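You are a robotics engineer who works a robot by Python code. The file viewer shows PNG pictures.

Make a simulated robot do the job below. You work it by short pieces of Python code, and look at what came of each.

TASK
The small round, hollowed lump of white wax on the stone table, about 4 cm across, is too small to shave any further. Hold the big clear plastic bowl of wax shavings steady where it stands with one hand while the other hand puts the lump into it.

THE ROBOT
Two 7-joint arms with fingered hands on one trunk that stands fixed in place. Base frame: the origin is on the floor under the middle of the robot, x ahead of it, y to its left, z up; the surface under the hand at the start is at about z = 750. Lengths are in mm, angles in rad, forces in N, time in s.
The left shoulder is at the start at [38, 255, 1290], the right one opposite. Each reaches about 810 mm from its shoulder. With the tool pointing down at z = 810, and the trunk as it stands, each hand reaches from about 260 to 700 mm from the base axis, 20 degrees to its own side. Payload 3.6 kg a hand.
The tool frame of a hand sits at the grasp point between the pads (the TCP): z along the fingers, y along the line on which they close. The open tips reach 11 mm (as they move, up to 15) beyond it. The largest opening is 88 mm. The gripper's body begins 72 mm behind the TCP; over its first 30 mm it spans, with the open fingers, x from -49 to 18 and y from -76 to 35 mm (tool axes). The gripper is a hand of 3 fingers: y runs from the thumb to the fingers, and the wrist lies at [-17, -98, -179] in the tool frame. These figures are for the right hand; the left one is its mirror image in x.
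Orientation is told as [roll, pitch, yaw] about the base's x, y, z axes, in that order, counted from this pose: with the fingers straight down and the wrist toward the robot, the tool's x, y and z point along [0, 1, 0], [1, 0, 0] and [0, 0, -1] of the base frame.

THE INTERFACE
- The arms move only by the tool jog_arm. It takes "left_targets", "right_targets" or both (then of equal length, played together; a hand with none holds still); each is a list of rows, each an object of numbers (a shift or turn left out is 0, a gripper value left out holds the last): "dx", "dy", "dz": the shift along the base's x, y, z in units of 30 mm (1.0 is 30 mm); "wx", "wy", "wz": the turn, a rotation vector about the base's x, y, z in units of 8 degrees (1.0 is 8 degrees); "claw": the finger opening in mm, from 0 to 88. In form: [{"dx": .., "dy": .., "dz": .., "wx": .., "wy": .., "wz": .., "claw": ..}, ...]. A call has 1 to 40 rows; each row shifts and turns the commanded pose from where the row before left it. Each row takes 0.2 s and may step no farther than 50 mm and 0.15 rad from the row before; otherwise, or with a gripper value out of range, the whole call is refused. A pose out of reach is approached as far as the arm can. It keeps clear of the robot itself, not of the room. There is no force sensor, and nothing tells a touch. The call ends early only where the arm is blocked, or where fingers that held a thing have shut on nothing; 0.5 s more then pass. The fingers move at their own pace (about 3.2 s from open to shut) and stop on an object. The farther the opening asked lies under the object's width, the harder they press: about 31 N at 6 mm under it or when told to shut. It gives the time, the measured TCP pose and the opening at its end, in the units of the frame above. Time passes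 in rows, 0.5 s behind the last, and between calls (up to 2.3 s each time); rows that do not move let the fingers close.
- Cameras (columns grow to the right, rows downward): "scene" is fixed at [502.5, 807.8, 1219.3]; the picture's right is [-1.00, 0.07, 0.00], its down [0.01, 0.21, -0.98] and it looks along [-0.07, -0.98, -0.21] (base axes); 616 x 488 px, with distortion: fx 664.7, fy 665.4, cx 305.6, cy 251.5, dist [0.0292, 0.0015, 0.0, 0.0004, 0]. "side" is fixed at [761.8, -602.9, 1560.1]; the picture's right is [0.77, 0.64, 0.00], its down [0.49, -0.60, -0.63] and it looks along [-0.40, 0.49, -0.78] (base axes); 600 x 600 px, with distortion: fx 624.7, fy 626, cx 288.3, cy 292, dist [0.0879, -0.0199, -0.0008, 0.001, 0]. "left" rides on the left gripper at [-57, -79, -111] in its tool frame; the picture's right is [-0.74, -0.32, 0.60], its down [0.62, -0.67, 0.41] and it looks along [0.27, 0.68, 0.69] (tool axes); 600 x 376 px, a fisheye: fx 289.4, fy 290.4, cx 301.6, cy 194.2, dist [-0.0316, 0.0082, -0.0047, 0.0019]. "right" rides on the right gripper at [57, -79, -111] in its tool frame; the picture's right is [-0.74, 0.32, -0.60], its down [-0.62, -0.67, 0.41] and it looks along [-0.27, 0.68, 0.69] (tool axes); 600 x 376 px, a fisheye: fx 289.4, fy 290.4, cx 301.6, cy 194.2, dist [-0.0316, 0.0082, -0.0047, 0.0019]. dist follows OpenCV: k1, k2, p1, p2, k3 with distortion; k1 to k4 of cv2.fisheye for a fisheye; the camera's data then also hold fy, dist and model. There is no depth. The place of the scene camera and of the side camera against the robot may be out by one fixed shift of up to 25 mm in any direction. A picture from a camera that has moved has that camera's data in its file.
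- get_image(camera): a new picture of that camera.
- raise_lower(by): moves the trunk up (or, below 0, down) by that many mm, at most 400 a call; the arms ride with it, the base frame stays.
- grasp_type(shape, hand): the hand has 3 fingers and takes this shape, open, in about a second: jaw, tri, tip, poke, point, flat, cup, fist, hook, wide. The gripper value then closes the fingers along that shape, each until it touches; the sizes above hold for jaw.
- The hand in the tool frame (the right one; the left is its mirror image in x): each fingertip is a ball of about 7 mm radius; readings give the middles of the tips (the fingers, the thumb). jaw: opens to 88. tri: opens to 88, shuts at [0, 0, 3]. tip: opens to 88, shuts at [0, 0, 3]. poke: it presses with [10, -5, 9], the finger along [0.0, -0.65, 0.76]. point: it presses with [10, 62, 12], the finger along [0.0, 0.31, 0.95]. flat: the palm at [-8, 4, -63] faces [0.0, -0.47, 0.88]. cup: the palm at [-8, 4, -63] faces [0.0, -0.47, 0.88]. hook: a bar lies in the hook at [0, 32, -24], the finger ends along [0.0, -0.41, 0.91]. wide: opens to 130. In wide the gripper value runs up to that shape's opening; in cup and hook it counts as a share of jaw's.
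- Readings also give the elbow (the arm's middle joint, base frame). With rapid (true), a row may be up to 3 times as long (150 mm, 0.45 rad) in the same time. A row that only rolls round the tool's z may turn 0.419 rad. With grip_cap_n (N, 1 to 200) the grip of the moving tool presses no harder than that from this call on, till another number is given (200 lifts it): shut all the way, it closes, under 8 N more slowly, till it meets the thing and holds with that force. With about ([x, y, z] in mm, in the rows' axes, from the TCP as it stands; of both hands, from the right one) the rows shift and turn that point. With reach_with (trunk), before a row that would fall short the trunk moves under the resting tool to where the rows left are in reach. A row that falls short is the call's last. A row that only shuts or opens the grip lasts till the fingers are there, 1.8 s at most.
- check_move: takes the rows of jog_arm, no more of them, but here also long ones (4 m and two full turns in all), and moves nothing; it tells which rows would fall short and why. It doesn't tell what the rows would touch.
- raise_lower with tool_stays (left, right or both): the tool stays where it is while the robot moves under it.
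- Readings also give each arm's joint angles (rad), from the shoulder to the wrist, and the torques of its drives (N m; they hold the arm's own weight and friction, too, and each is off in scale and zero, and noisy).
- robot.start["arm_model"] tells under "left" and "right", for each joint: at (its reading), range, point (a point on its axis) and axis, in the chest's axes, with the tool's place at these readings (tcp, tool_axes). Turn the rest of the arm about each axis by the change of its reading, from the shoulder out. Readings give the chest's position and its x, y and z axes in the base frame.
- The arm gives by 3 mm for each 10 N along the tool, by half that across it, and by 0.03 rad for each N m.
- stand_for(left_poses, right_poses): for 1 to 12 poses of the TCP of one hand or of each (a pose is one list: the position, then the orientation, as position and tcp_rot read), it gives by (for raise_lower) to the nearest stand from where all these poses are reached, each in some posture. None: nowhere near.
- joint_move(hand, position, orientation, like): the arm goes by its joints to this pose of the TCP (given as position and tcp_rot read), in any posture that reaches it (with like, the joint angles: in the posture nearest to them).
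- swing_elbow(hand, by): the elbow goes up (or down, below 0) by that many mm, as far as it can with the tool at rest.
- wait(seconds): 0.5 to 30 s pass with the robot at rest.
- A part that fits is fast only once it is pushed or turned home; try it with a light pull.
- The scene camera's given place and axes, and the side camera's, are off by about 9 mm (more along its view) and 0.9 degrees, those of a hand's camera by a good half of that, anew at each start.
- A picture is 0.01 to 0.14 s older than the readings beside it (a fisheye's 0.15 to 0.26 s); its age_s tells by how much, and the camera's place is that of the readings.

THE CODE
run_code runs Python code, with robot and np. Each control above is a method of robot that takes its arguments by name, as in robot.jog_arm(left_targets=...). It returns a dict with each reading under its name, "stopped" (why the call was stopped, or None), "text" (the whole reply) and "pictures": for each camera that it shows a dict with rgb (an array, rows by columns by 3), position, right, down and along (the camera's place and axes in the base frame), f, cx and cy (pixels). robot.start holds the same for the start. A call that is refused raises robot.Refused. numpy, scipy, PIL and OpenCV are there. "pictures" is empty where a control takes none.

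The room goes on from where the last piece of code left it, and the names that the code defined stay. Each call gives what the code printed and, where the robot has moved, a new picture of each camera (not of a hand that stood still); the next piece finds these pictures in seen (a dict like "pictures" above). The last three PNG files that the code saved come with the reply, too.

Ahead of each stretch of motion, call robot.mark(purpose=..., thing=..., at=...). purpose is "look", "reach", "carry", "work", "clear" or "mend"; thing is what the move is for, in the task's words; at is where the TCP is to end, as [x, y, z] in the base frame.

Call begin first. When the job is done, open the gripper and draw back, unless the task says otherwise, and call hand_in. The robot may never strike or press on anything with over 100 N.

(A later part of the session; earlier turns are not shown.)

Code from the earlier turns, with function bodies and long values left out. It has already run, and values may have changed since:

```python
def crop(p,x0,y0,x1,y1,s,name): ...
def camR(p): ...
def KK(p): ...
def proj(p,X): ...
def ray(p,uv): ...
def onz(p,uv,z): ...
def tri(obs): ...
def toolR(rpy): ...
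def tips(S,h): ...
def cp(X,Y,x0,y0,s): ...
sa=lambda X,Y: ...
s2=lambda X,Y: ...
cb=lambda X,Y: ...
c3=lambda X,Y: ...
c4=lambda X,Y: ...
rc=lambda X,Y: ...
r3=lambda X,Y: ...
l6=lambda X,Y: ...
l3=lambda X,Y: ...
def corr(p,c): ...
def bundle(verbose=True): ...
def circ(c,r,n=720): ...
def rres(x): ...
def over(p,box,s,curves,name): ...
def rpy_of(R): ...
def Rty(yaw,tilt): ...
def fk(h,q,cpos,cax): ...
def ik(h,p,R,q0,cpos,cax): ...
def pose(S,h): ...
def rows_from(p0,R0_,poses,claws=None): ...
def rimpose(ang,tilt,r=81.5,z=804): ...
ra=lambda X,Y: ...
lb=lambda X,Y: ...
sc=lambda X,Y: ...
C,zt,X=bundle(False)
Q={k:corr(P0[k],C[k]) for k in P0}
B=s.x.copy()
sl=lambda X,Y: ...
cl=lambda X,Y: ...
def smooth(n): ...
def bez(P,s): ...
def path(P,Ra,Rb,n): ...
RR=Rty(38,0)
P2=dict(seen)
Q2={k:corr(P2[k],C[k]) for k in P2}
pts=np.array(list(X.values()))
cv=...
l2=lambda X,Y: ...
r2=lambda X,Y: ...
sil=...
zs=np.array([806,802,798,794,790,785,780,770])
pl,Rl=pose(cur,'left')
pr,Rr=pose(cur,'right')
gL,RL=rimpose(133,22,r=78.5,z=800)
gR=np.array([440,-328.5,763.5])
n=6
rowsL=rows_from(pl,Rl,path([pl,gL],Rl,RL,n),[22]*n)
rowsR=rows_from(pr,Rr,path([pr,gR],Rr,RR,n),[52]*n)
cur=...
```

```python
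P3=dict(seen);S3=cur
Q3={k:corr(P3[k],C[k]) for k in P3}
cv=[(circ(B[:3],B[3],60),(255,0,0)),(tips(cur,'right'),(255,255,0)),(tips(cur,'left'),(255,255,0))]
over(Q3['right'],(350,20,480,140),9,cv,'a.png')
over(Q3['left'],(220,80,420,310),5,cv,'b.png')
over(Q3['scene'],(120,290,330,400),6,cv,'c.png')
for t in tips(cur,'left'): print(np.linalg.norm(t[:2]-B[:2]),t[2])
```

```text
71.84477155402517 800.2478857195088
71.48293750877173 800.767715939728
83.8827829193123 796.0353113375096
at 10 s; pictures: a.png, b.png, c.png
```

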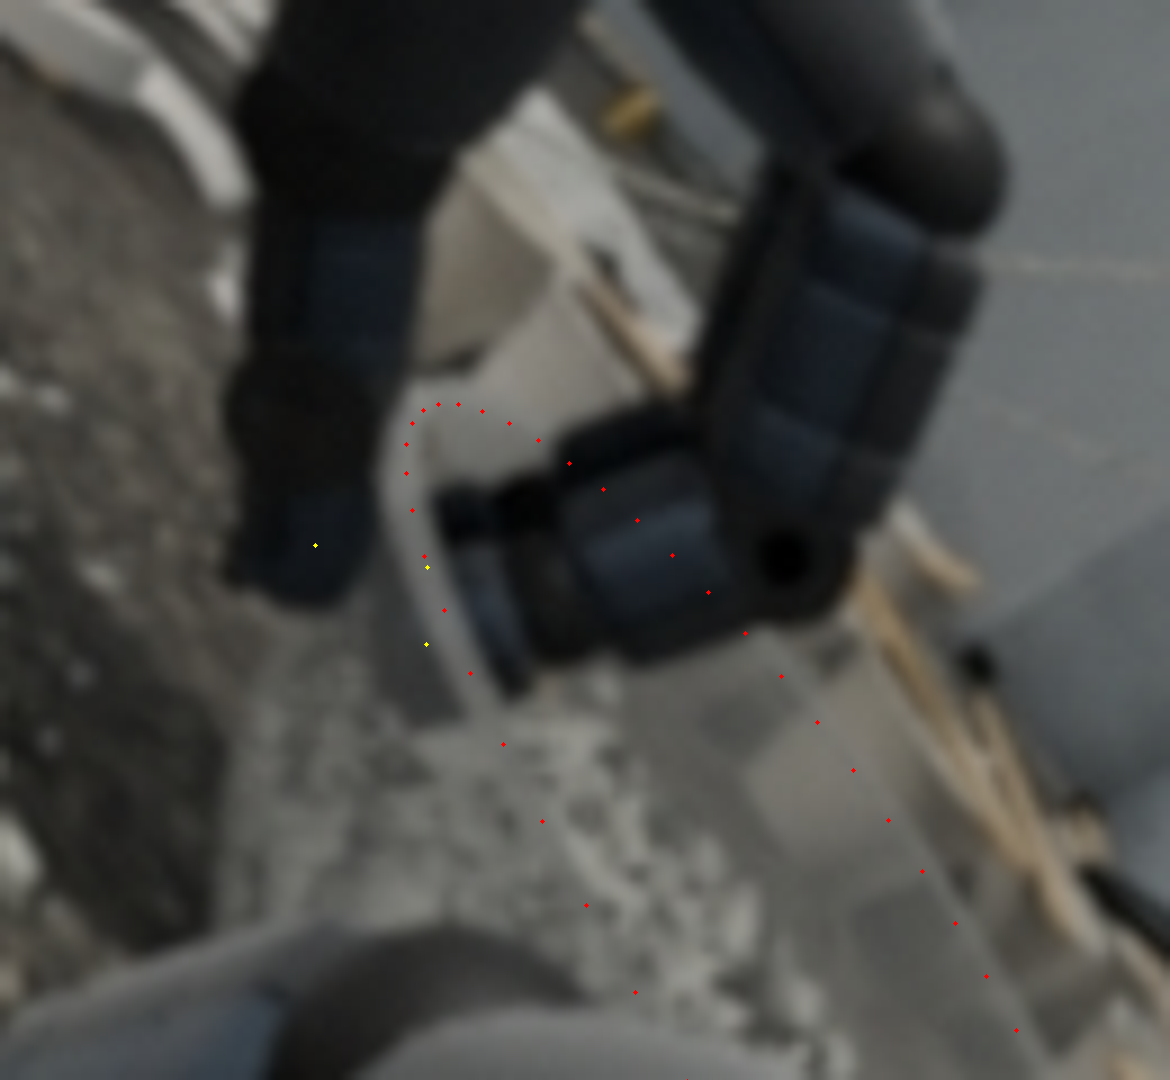

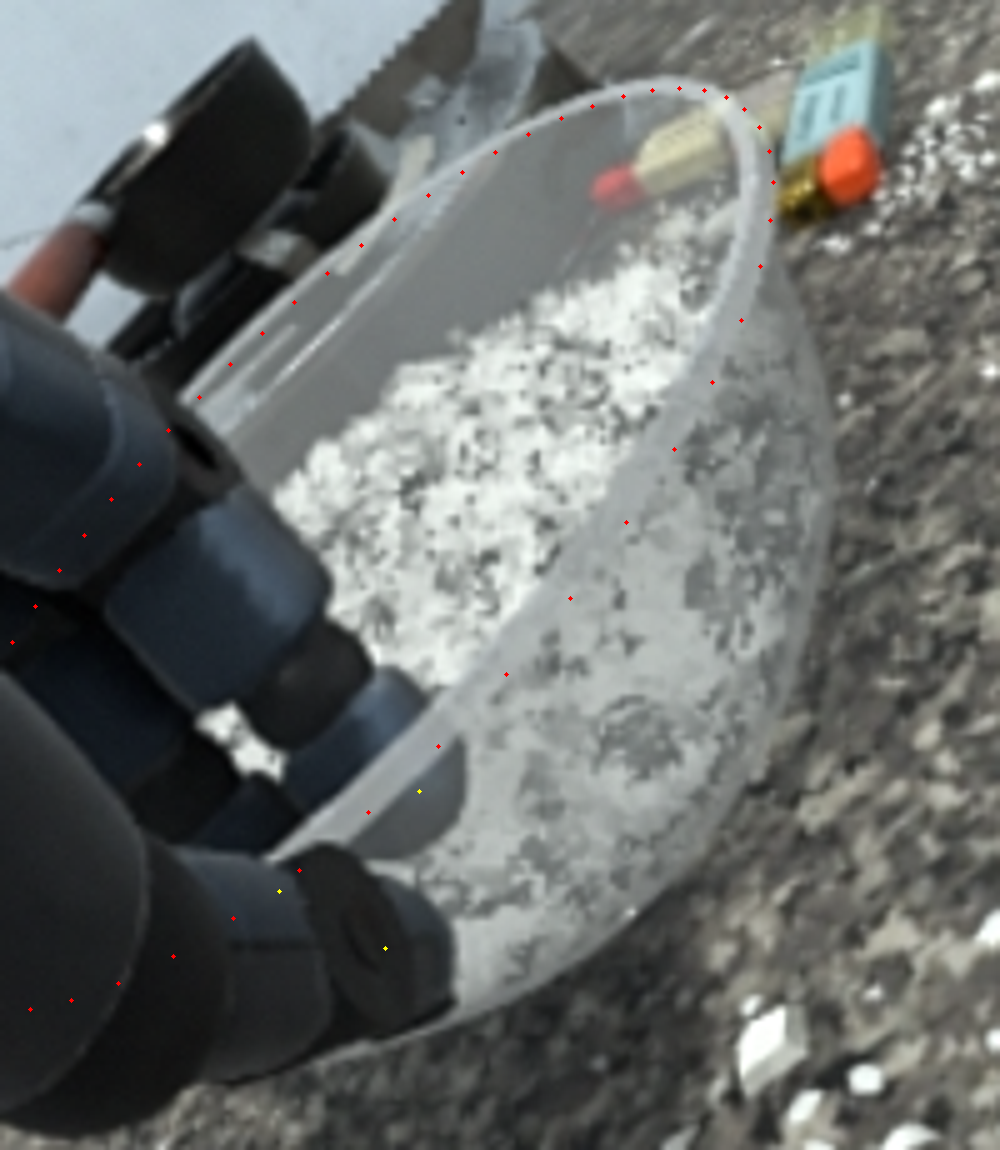

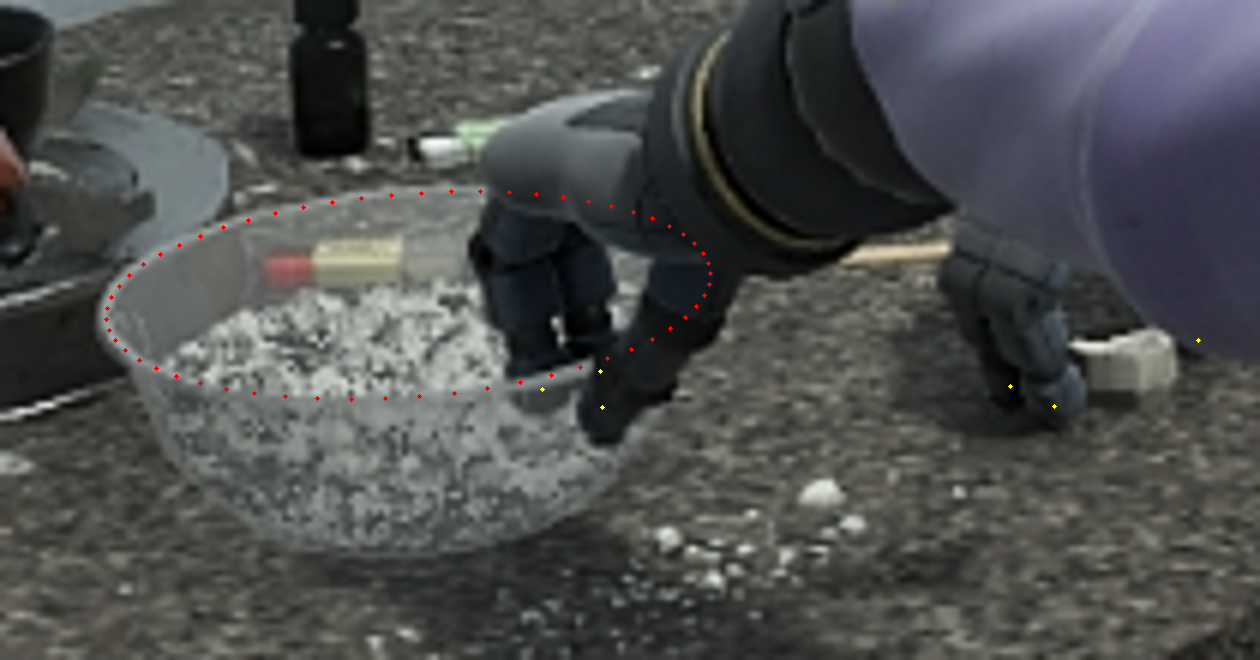

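```python
robot.mark(purpose="reach",thing="small round, hollowed lump of white wax",at=[441,-328,762])
cur=robot.jog_arm(right_targets=[{'claw':0}],grip_cap_n=10)
print(cur['text'])
from scipy.ndimage import map_coordinates,gaussian_filter
def patch(p,c,z,h=20):
    g=np.arange(-h,h+.1,1.);xx,yy=np.meshgrid(g+c[0],g+c[1]);u=proj(p,np.c_[xx.ravel(),yy.ravel(),np.full(xx.size,z)])
    im=np.asarray(p['rgb'],float).mean(2);v=map_coordinates(im,[u[:,1],u[:,0]],order=1).reshape(xx.shape)
    v=gaussian_filter(v,1.5)-gaussian_filter(v,8);v-=v.mean();return v/np.linalg.norm(v)
views=[Q['side'],Q['left1'],Q['left'],Q['right'],Q2['left']]
for c in [B[:2],B[:2]+[15,-15],B[:2]+[-30,-20],B[:2]+[30,20]]:
    sc_=[]
    zz=np.arange(768,802,2)
    for z in zz:
        ps=[patch(v,c,z) for v in views];sc_.append(np.mean([np.sum(ps[i]*ps[j]) for i in range(5) for j in range(i)]))
    print(c,zz[np.argmax(sc_)],np.array(sc_))
```

```text
time: 11.8
left_position: [591.1, -218.9, 800.9]
left_tcp_rot: [0.002, -0.382, -0.819]
left_opening: 0.0
left_shape: jaw
left_fingertips: [[-10.9, 6.2, 3.0], [10.0, 5.5, 3.0], [0.2, -7.2, 1.8]]
left_joint angles: [1.44, -0.183, -1.639, 1.04, 0.531, -0.557, 0.92]
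left_joint torques: [14.49, -2.99, 5.12, 2.53, -0.3, 0.57, 0.14]
left_elbow: [381.2, 167.8, 986.7]
right_position: [441.2, -328.2, 762.1]
right_tcp_rot: [-0.002, -0.003, 0.663]
right_opening: 24.7
right_shape: jaw
right_fingertips: [[9.8, 17.8, 2.9], [-10.3, 17.6, 2.9], [0.1, -21.9, 2.5]]
right_joint angles: [0.101, 1.049, -0.098, 2.126, 1.121, -1.038, -0.161]
right_joint torques: [4.9, 8.78, 4.17, 3.91, 0.07, 0.43, 0.06]
right_elbow: [107.8, -526.4, 926.4]
right joints allow a turn about the tool's z of: [2.094, -3.316]
trunk travel left (down, up): [-232.0, 525.0]
chest position: [78.2, -1.6, 1089.0]
chest axes: [[0.9807, 0.0003, -0.1955], [0.0, 1.0, 0.0016], [0.1955, -0.0015, 0.9807]]
[ 644.78 -276.01] 784 [-0.03  0.    0.03  0.05  0.08  0.15  0.3   0.48  0.6   0.51  0.32  0.19  0.14  0.07  0.02 -0.01 -0.04]
[ 659.78 -291.01] 784 [ 0.05  0.02 -0.01  0.    0.05  0.12  0.26  0.46  0.57  0.49  0.31  0.15  0.07  0.01 -0.03 -0.03 -0.01]
[ 614.78 -296.01] 784 [-0.02 -0.02 -0.02  0.    0.08  0.22  0.39  0.54  0.61  0.52  0.33  0.14  0.03 -0.   -0.01 -0.01  0.01]
[ 674.78 -256.01] 784 [ 0.03  0.03  0.04  0.04  0.08  0.17  0.3   0.44  0.52  0.42  0.25  0.14  0.09  0.06  0.   -0.03 -0.04]
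at 12 s; pictures: scene, right, side
```

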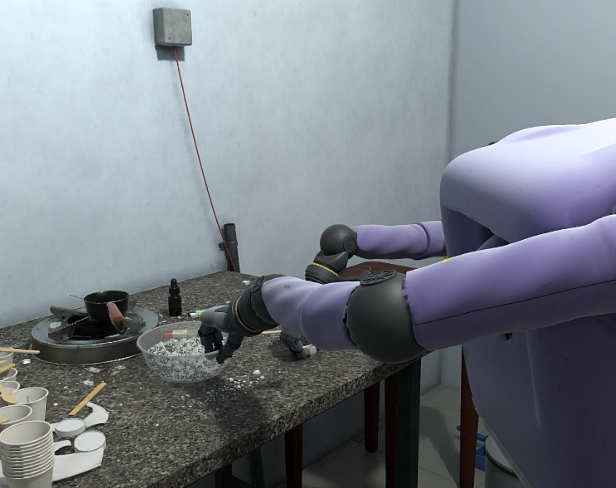

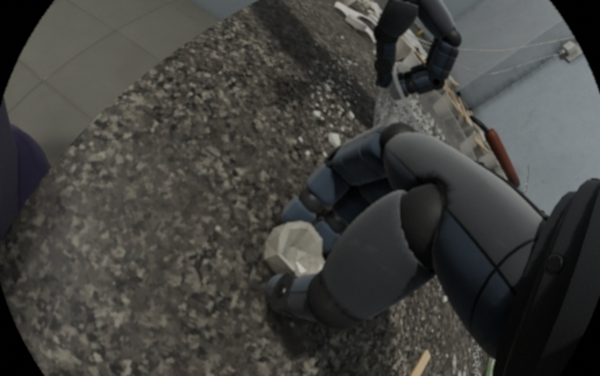

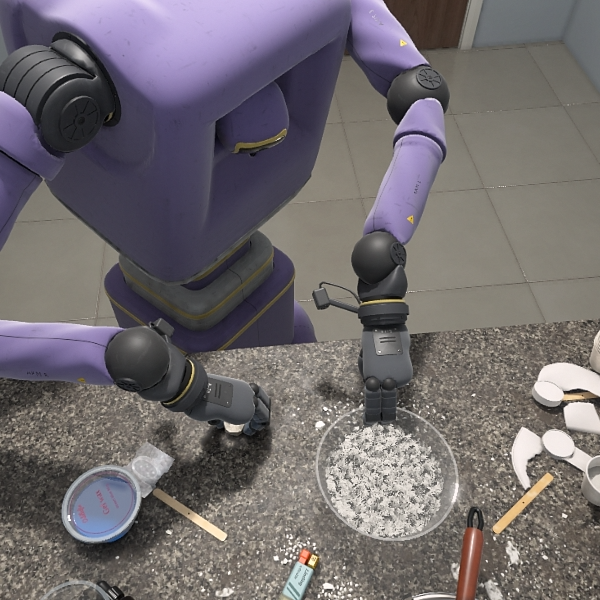

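```python
crop(seen['right'],230,170,370,330,6,'a.png')
P4=dict(seen)
def handpts(h,p,R,op=25):
    sp=[]
    def seg(a,b,r):
        for s in np.linspace(0,1,5): sp.append(list(np.array(a)*(1-s)+np.array(b)*s)+[r])
    y=op/2+7
    for x in (-10,10):
        seg([x,y,3],[x,min(52,y+33),-24],10);seg([x,min(52,y+33),-24],[x,24,-65],12)
    seg([0,-y,3],[0,-30,-45],12);seg([0,-30,-45],[0,-28,-85],16)
    for x in (0,-28): seg([x,15,-72],[x,-45,-112],21)
    seg([-17,-55,-128],[-17,-98,-179],47);seg([57,-79,-111],[57,-90,-135],22)
    sp=np.array(sp)
    if h=='left': sp[:,0]*=-1
    return sp[:,:3]@R.T+p,sp[:,3]
pl,Rl=pose(cur,'left');pr,Rr=pose(cur,'right')
HL=handpts('left',pl,Rl,0);rimpts=circ(B[:3],B[3],200)
def clear(p,R,op=25):
    a,r=handpts('right',p,R,op)
    d=(np.linalg.norm(a[:,None]-HL[0][None],axis=2)-r[:,None]-HL[1][None]).min()
    a=np.vstack([a,p]);r=np.r_[r,21]
    d2=(np.linalg.norm(a[:,None]-rimpts[None],axis=2)-r[:,None]-3).min()
    d3=(np.linalg.norm(a-X['loop'],axis=1)-r-8).min()
    return round(d),round(d2),round(d3)
Rp=Rty(45,0);place=np.array([652,-286,797.5])
above=place+[0,0,22]
ctrl=[pr,pr+[0,0,75],[500,-365,865],[610,-350,865],place+[0,0,75],above]
n=20
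PR=path(ctrl,Rr,Rp,n)
for p,R in PR+[(place,Rp)]: print(p,clear(p,R))
rowsR=rows_from(pr,Rr,PR)
print(max(30*np.linalg.norm([r['dx'],r['dy'],r['dz']]) for r in rowsR))
print(robot.check_move(right_targets=rowsR+rows_from(above,Rp,[(place,Rp)]))['text'])
```

```text
[ 441.23 -328.22  764.79] (103, 62, 249)
[ 441.66 -328.47  772.23] (102, 60, 248)
[ 443.35 -329.37  783.19] (98, 58, 246)
[ 447.41 -331.24  796.23] (95, 55, 241)
[ 454.96 -334.08  809.96] (93, 52, 235)
[ 466.77 -337.44  823.18] (87, 49, 225)
[ 483.12 -340.51  834.96] (75, 47, 211)
[ 503.56 -342.27  844.71] (64, 44, 193)
[ 527.01 -341.82  852.14] (52, 36, 173)
[ 551.85 -338.6   857.17] (43, 31, 151)
[ 576.22 -332.6   859.83] (39, 26, 129)
[ 598.38 -324.37  860.18] (37, 29, 107)
[ 616.96 -314.97  858.3 ] (33, 34, 88)
[ 631.24 -305.66  854.3 ] (32, 38, 72)
[ 641.16 -297.64  848.43] (32, 43, 60)
[ 647.25 -291.72  841.22] (31, 45, 50)
[ 650.4  -288.12  833.51] (31, 43, 44)
[ 651.67 -286.48  826.46] (32, 36, 40)
[ 651.98 -286.03  821.39] (33, 32, 38)
[ 652.  -286.   819.5] (34, 30, 37)
[ 652.  -286.   797.5] (33, 17, 36)
25.546587233759972
every row is in reach
right fingertips at the last pose, as now bent (base frame): [[657.0, -267.0, 795.0], [671.0, -281.0, 795.0], [635.0, -303.0, 796.0]]
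at 12 s; pictures: scene, side, a.png
```

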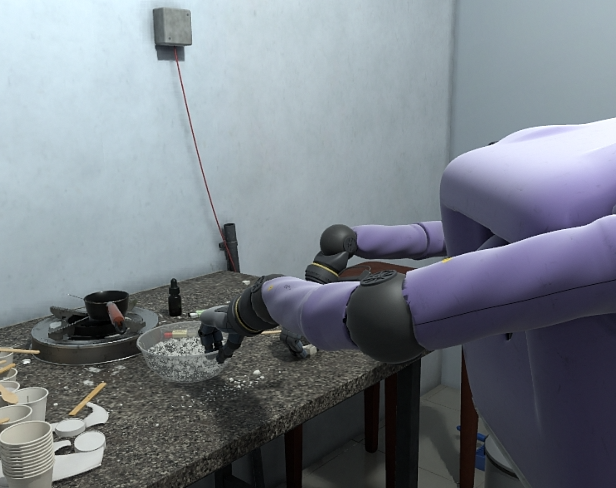

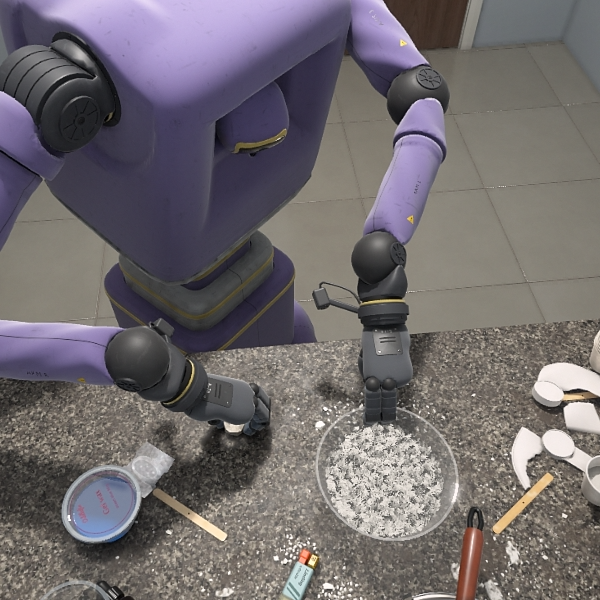

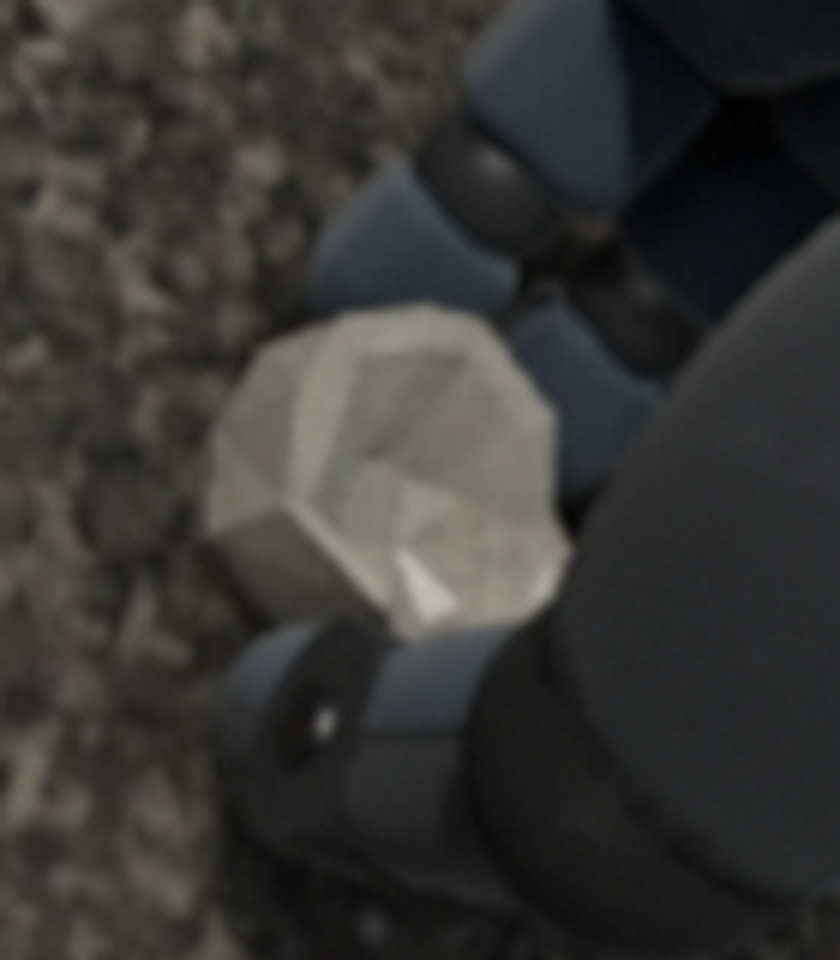

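```python
place=np.array([652,-286,798.])
ctrl=[pr,pr+[0,0,75],[500,-365,865],[610,-350,868],place+[0,0,75],place]
n=20
PR=path(ctrl,Rr,Rp,n)
print(np.min([clear(p,R) for p,R in PR],axis=0))
robot.mark(purpose="carry",thing="lump of white wax, into the bowl of wax shavings",at=[float(v) for v in place])
cur=robot.jog_arm(right_targets=rows_from(pr,Rr,PR))
print(cur['text'])
im=robot.get_image(camera='left')['pictures']['left']
crop(im,200,0,460,310,4,'a.png')
```

```text
[31 17 35]
time: 16.2
left_position: [591.2, -218.8, 801.0]
left_tcp_rot: [0.002, -0.382, -0.819]
left_opening: 0.0
left_shape: jaw
left_fingertips: [[-10.9, 6.2, 3.0], [10.0, 5.5, 3.0], [0.2, -7.2, 1.8]]
left_joint angles: [1.44, -0.183, -1.639, 1.042, 0.529, -0.559, 0.922]
left_joint torques: [14.3, -3.43, 5.09, 2.43, -0.3, 0.62, 0.15]
left_elbow: [381.2, 167.8, 986.7]
right_position: [650.6, -287.4, 797.1]
right_tcp_rot: [-0.005, -0.002, 0.782]
right_opening: 22.5
right_shape: jaw
right_fingertips: [[9.7, 17.7, 3.5], [-10.3, 17.7, 4.2], [-0.4, -21.6, 3.1]]
right_joint angles: [1.025, 0.588, -0.529, 1.271, 1.126, -1.269, -0.541]
right_joint torques: [13.33, 3.5, 3.13, 4.68, 0.24, 0.35, 0.03]
right_elbow: [309.7, -416.3, 925.5]
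right joints allow a turn about the tool's z of: [2.793, -0.698]
trunk travel left (down, up): [-232.0, 525.0]
chest position: [78.3, -1.9, 1088.7]
chest axes: [[0.9806, 0.0003, -0.1962], [0.0, 1.0, 0.0013], [0.1962, -0.0012, 0.9806]]
at 16 s; pictures: scene, right, side, a.png
```

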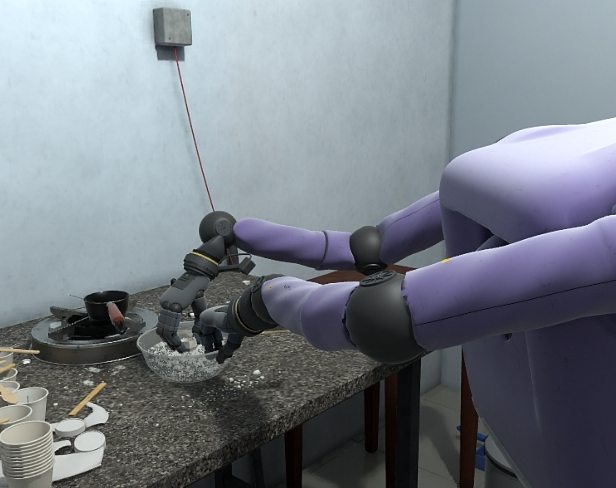

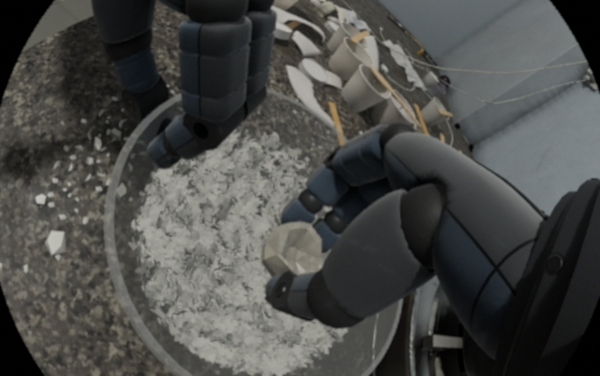

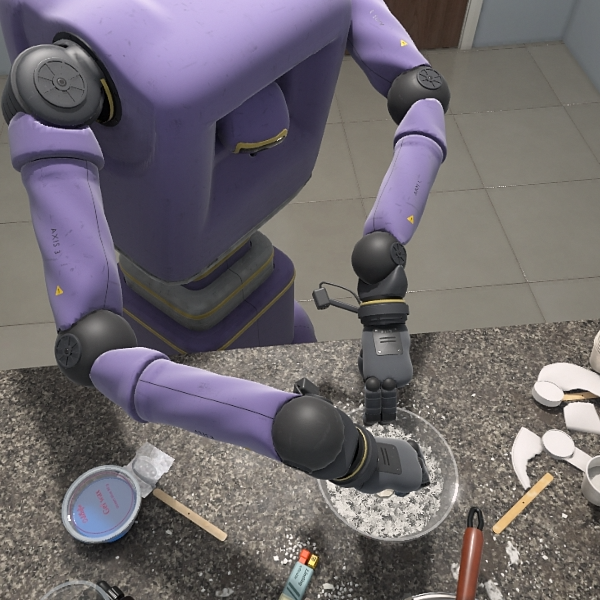

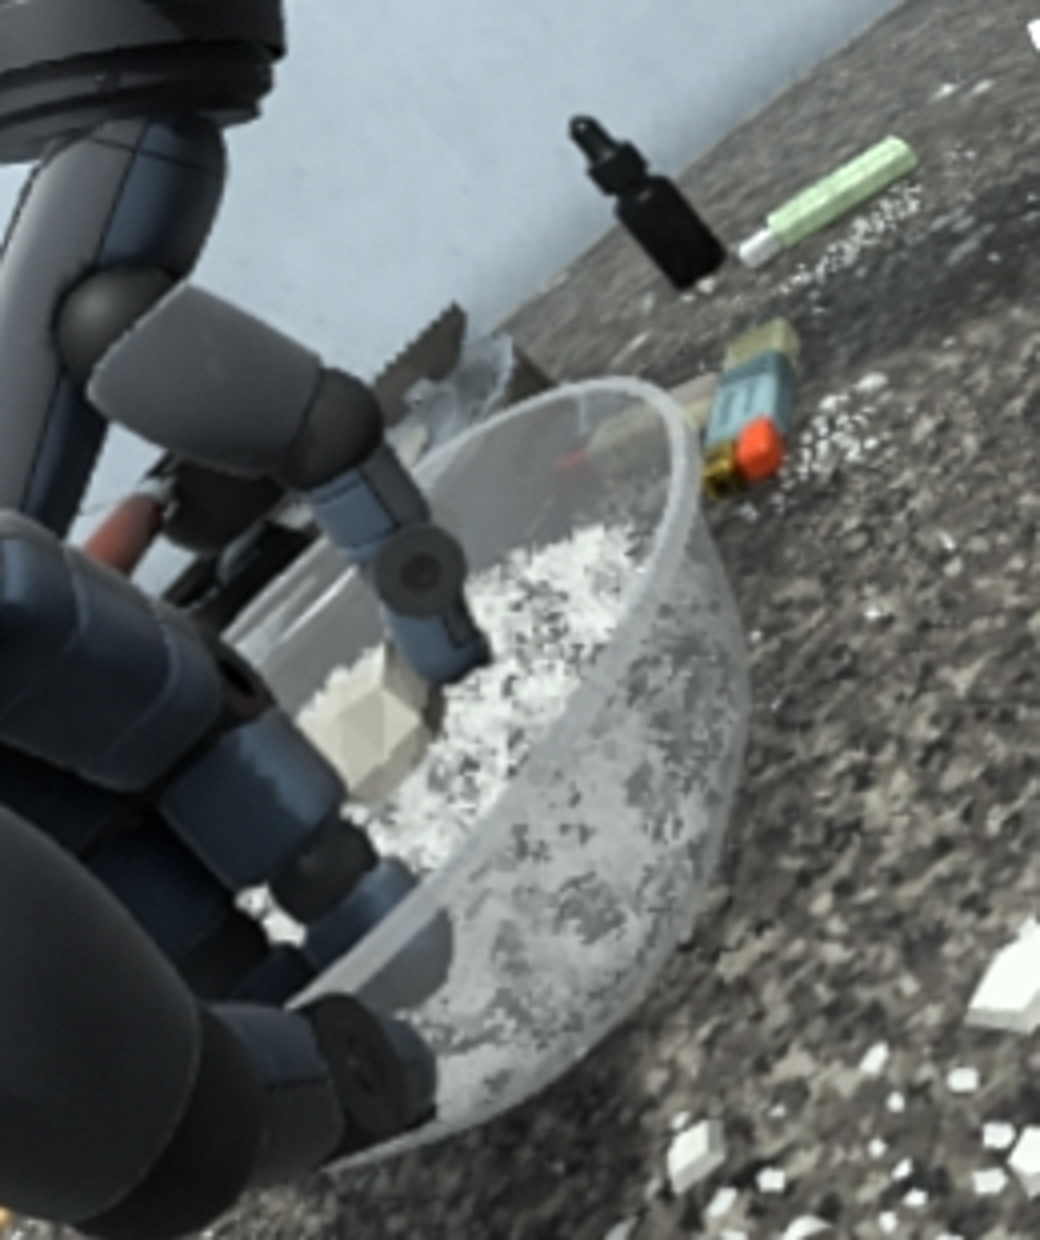

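```python
pr,Rr=pose(cur,'right')
out=np.array([520,-385,900.])
n=12
PR=path([pr,pr+[0,0,75],pr+[-25,-40,103],out],Rr,Rty(35,0),n)
cl_=np.min([clear(p,R,48 if i<4 else 88) for i,(p,R) in enumerate(PR)],axis=0);print(cl_)
rowsR=rows_from(pr,Rr,PR,[48]*4+[88]*(n-4))
chk=robot.check_move(right_targets=rowsR)['text'];print(chk)
if cl_.min()>8 and 'every row is in reach' in chk:
    robot.mark(purpose="clear",thing="lump of white wax",at=[float(v) for v in out])
    cur=robot.jog_arm(right_targets=[{'claw':48}]+rowsR)
    print(cur['text'])
    im=robot.get_image(camera='left')['pictures']['left']
    crop(im,200,60,460,310,4,'a.png')
```

```text
[33 20 37]
every row is in reach
right fingertips at the last pose, as now bent (base frame): [[530.0, -366.0, 897.0], [541.0, -382.0, 897.0], [503.0, -397.0, 898.0]]
time: 22.6
left_position: [591.1, -218.9, 800.9]
left_tcp_rot: [0.004, -0.382, -0.822]
left_opening: 0.0
left_shape: jaw
left_fingertips: [[-10.9, 6.2, 3.0], [10.0, 5.5, 3.0], [0.2, -7.2, 1.8]]
left_joint angles: [1.44, -0.183, -1.639, 1.042, 0.531, -0.557, 0.918]
left_joint torques: [14.51, -3.21, 5.05, 2.3, -0.36, 0.43, 0.15]
left_elbow: [381.2, 167.8, 986.7]
right_position: [520.5, -385.0, 900.6]
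right_tcp_rot: [0.003, -0.002, 0.614]
right_opening: 82.6
right_shape: jaw
right_fingertips: [[10.1, 51.7, 4.3], [-10.7, 50.7, 5.1], [-0.4, -51.2, 0.7]]
right_joint angles: [0.686, 1.065, -0.168, 1.866, 1.361, -1.4, -0.213]
right_joint torques: [8.8, 8.46, 4.11, 2.4, 0.18, 0.31, -0.03]
right_elbow: [192.5, -526.7, 963.4]
right joints allow a turn about the tool's z of: [2.967, -2.793]
trunk travel left (down, up): [-232.0, 525.0]
chest position: [79.1, -0.8, 1089.5]
chest axes: [[0.9807, 0.0004, -0.1956], [-0.0001, 1.0, 0.0017], [0.1956, -0.0016, 0.9807]]
at 23 s; pictures: scene, right, side, a.png
```

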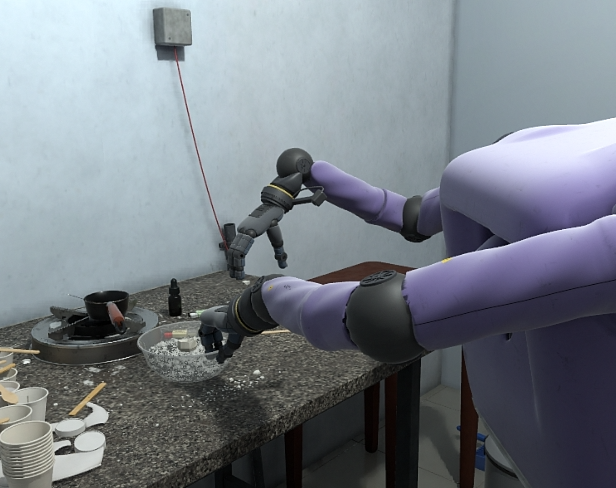

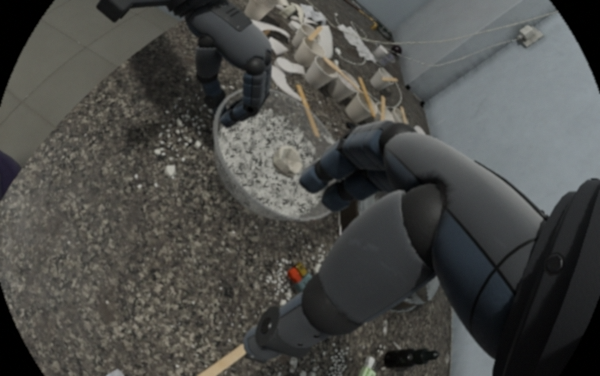

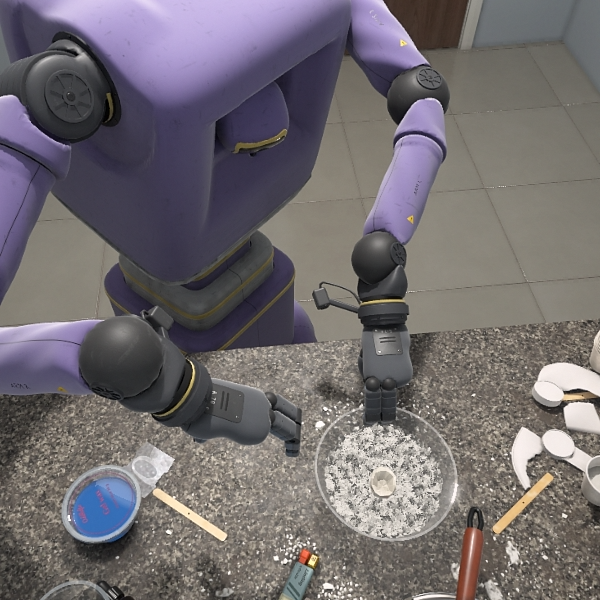

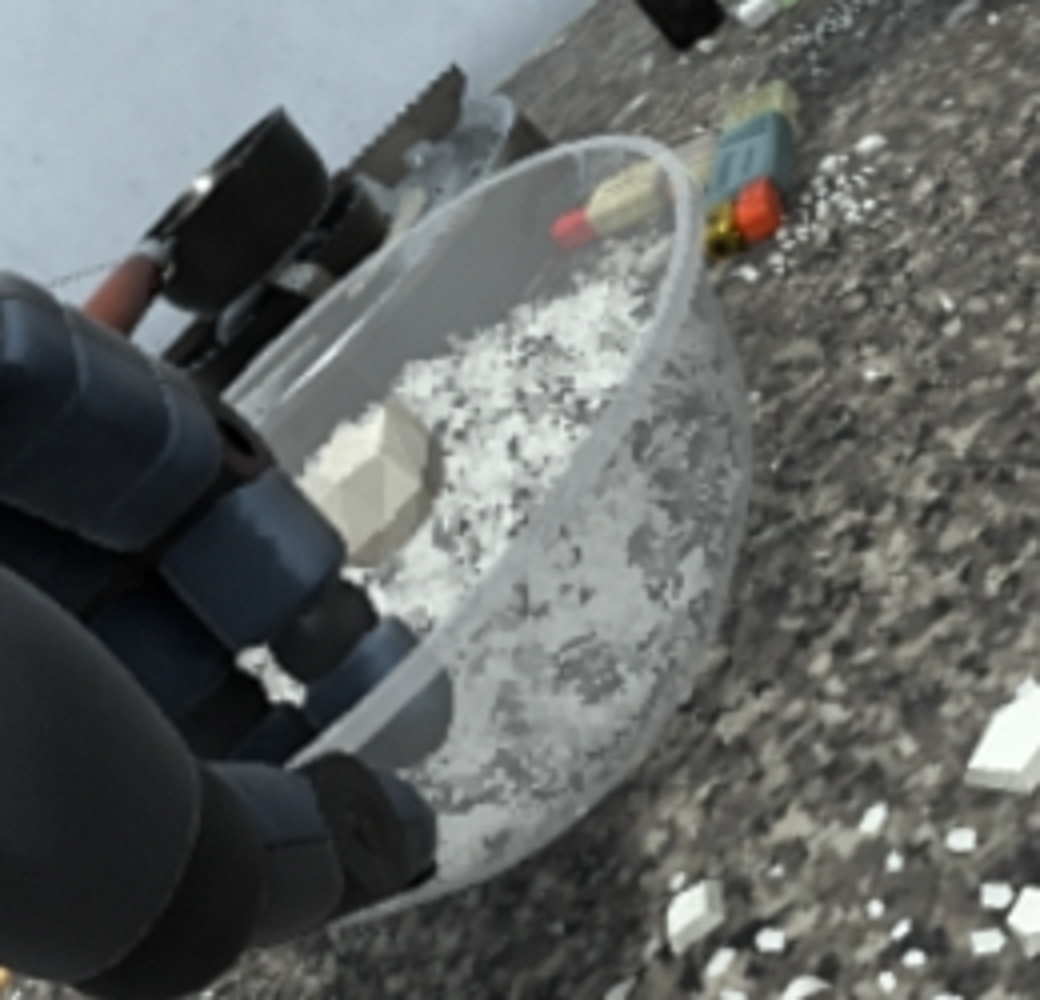

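```python
pl,Rl=pose(cur,'left')
outL=np.array([520,-110,915.])
n=12
PL=path([pl,pl-85*Rl[:,2],outL],Rl,Rty(-35,18),n)
rowsL=rows_from(pl,Rl,PL,[28]*3+[88]*(n-3))
chk=robot.check_move(left_targets=rowsL)['text'];print(chk)
if 'every row is in reach' in chk:
    robot.mark(purpose="clear",thing="big clear plastic bowl of wax shavings",at=[float(v) for v in outL])
    cur=robot.jog_arm(left_targets=[{'claw':28}]+rowsL)
    print(cur['text'])
    sd=corr(robot.get_image(camera='side')['pictures']['side'],C['side'])
    sn=corr(robot.get_image(camera='scene')['pictures']['scene'],C['scene'])
    cv=[(circ(B[:3],B[3],60),(255,0,0)),(np.array(list(X.values())),(0,255,0))]
    over(sd,(200,380,500,600),4,cv,'a.png');over(sn,(110,270,360,420),5,cv,'b.png')
```

```text
every row is in reach
left fingertips at the last pose, as now bent (base frame): [[519.0, -122.0, 913.0], [531.0, -106.0, 913.0], [515.0, -107.0, 910.0]]
time: 28.9
left_position: [519.7, -109.8, 913.9]
left_tcp_rot: [0.0, -0.312, -0.614]
left_opening: 81.3
left_shape: jaw
left_fingertips: [[-10.0, 52.2, 3.7], [10.3, 51.6, 4.0], [-0.1, -52.5, 0.8]]
left_joint angles: [1.6, 0.171, -1.511, 1.843, 0.555, -1.194, 1.19]
left_joint torques: [13.38, -0.58, 6.15, 1.44, -0.54, 0.37, 0.12]
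left_elbow: [397.7, 277.4, 1037.9]
right_position: [520.8, -384.8, 900.3]
right_tcp_rot: [0.005, 0.0, 0.616]
right_opening: 82.6
right_shape: jaw
right_fingertips: [[10.1, 51.7, 4.3], [-10.7, 50.7, 5.1], [-0.4, -51.2, 0.7]]
right_joint angles: [0.684, 1.061, -0.173, 1.859, 1.358, -1.398, -0.218]
right_joint torques: [8.72, 8.6, 4.29, 2.81, 0.08, 0.39, 0.05]
right_elbow: [192.0, -521.7, 961.0]
left joints allow a turn about the tool's z of: [2.618, -2.094]
trunk travel left (down, up): [-232.0, 525.0]
chest position: [77.3, -1.3, 1090.5]
chest axes: [[0.9811, 0.0002, -0.1937], [0.0, 1.0, 0.0012], [0.1937, -0.0012, 0.9811]]
at 29 s; pictures: scene, left, side, a.png, b.png
```

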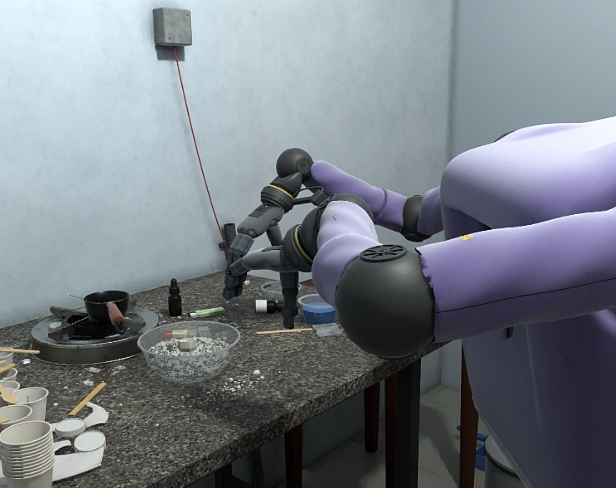

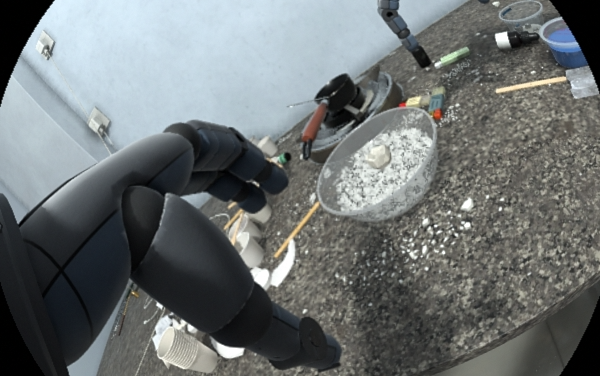

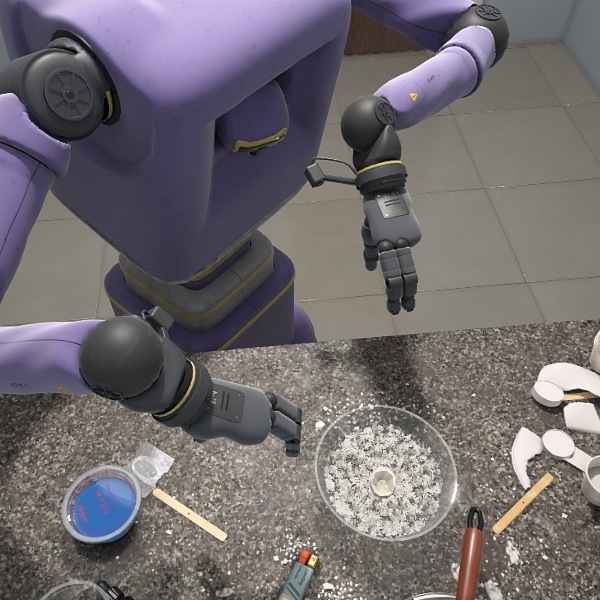

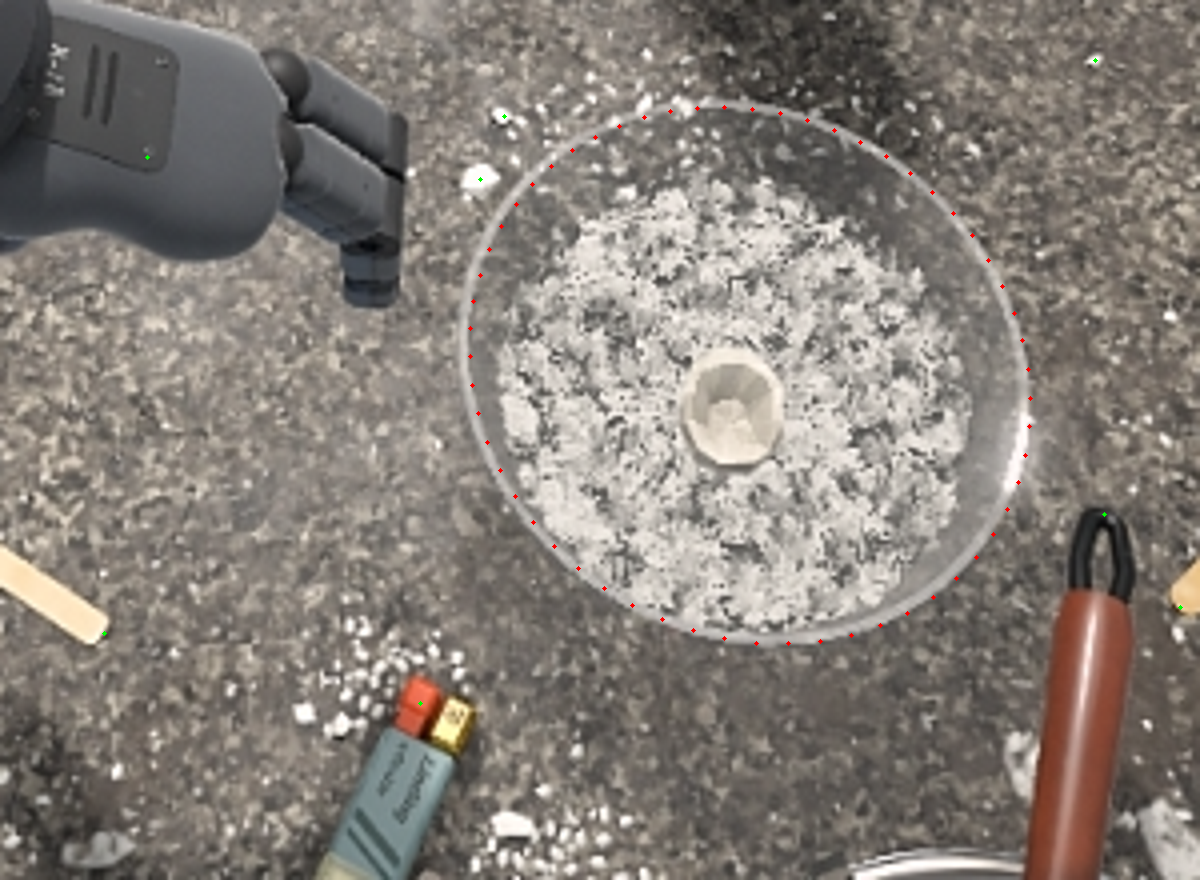

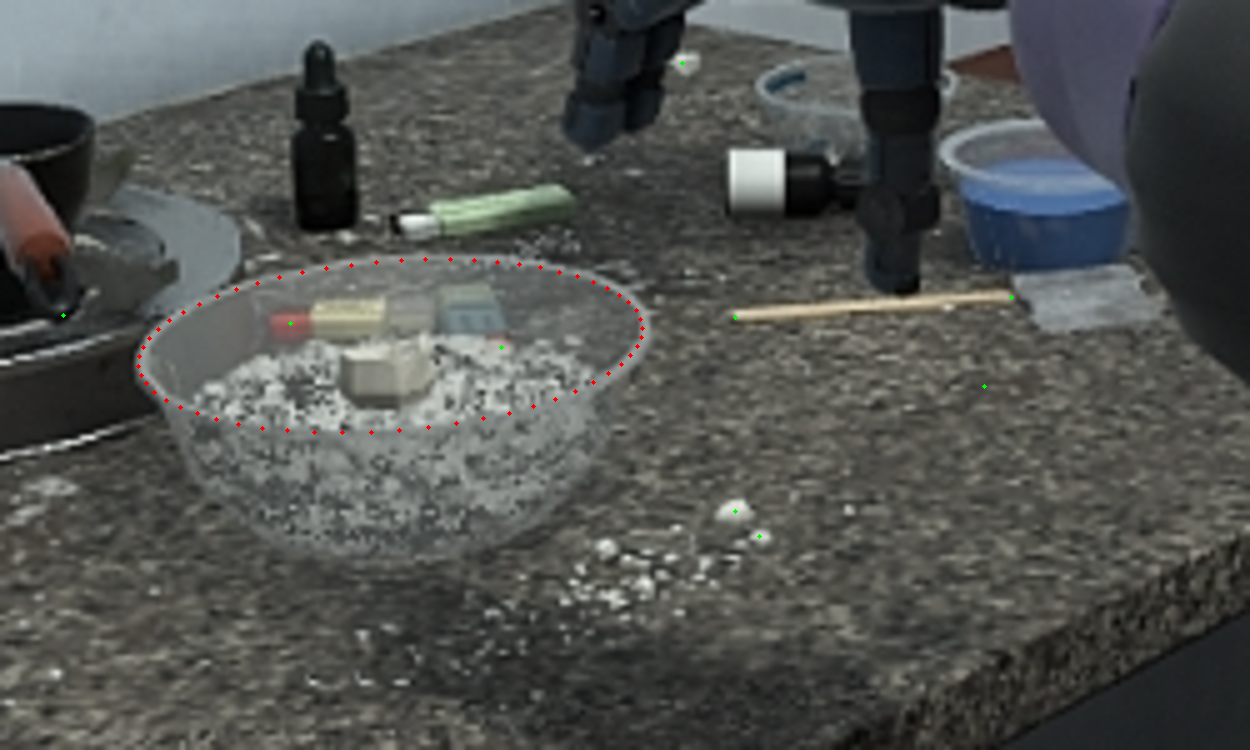

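Request:
hand_in()

```text
Handed in.
```

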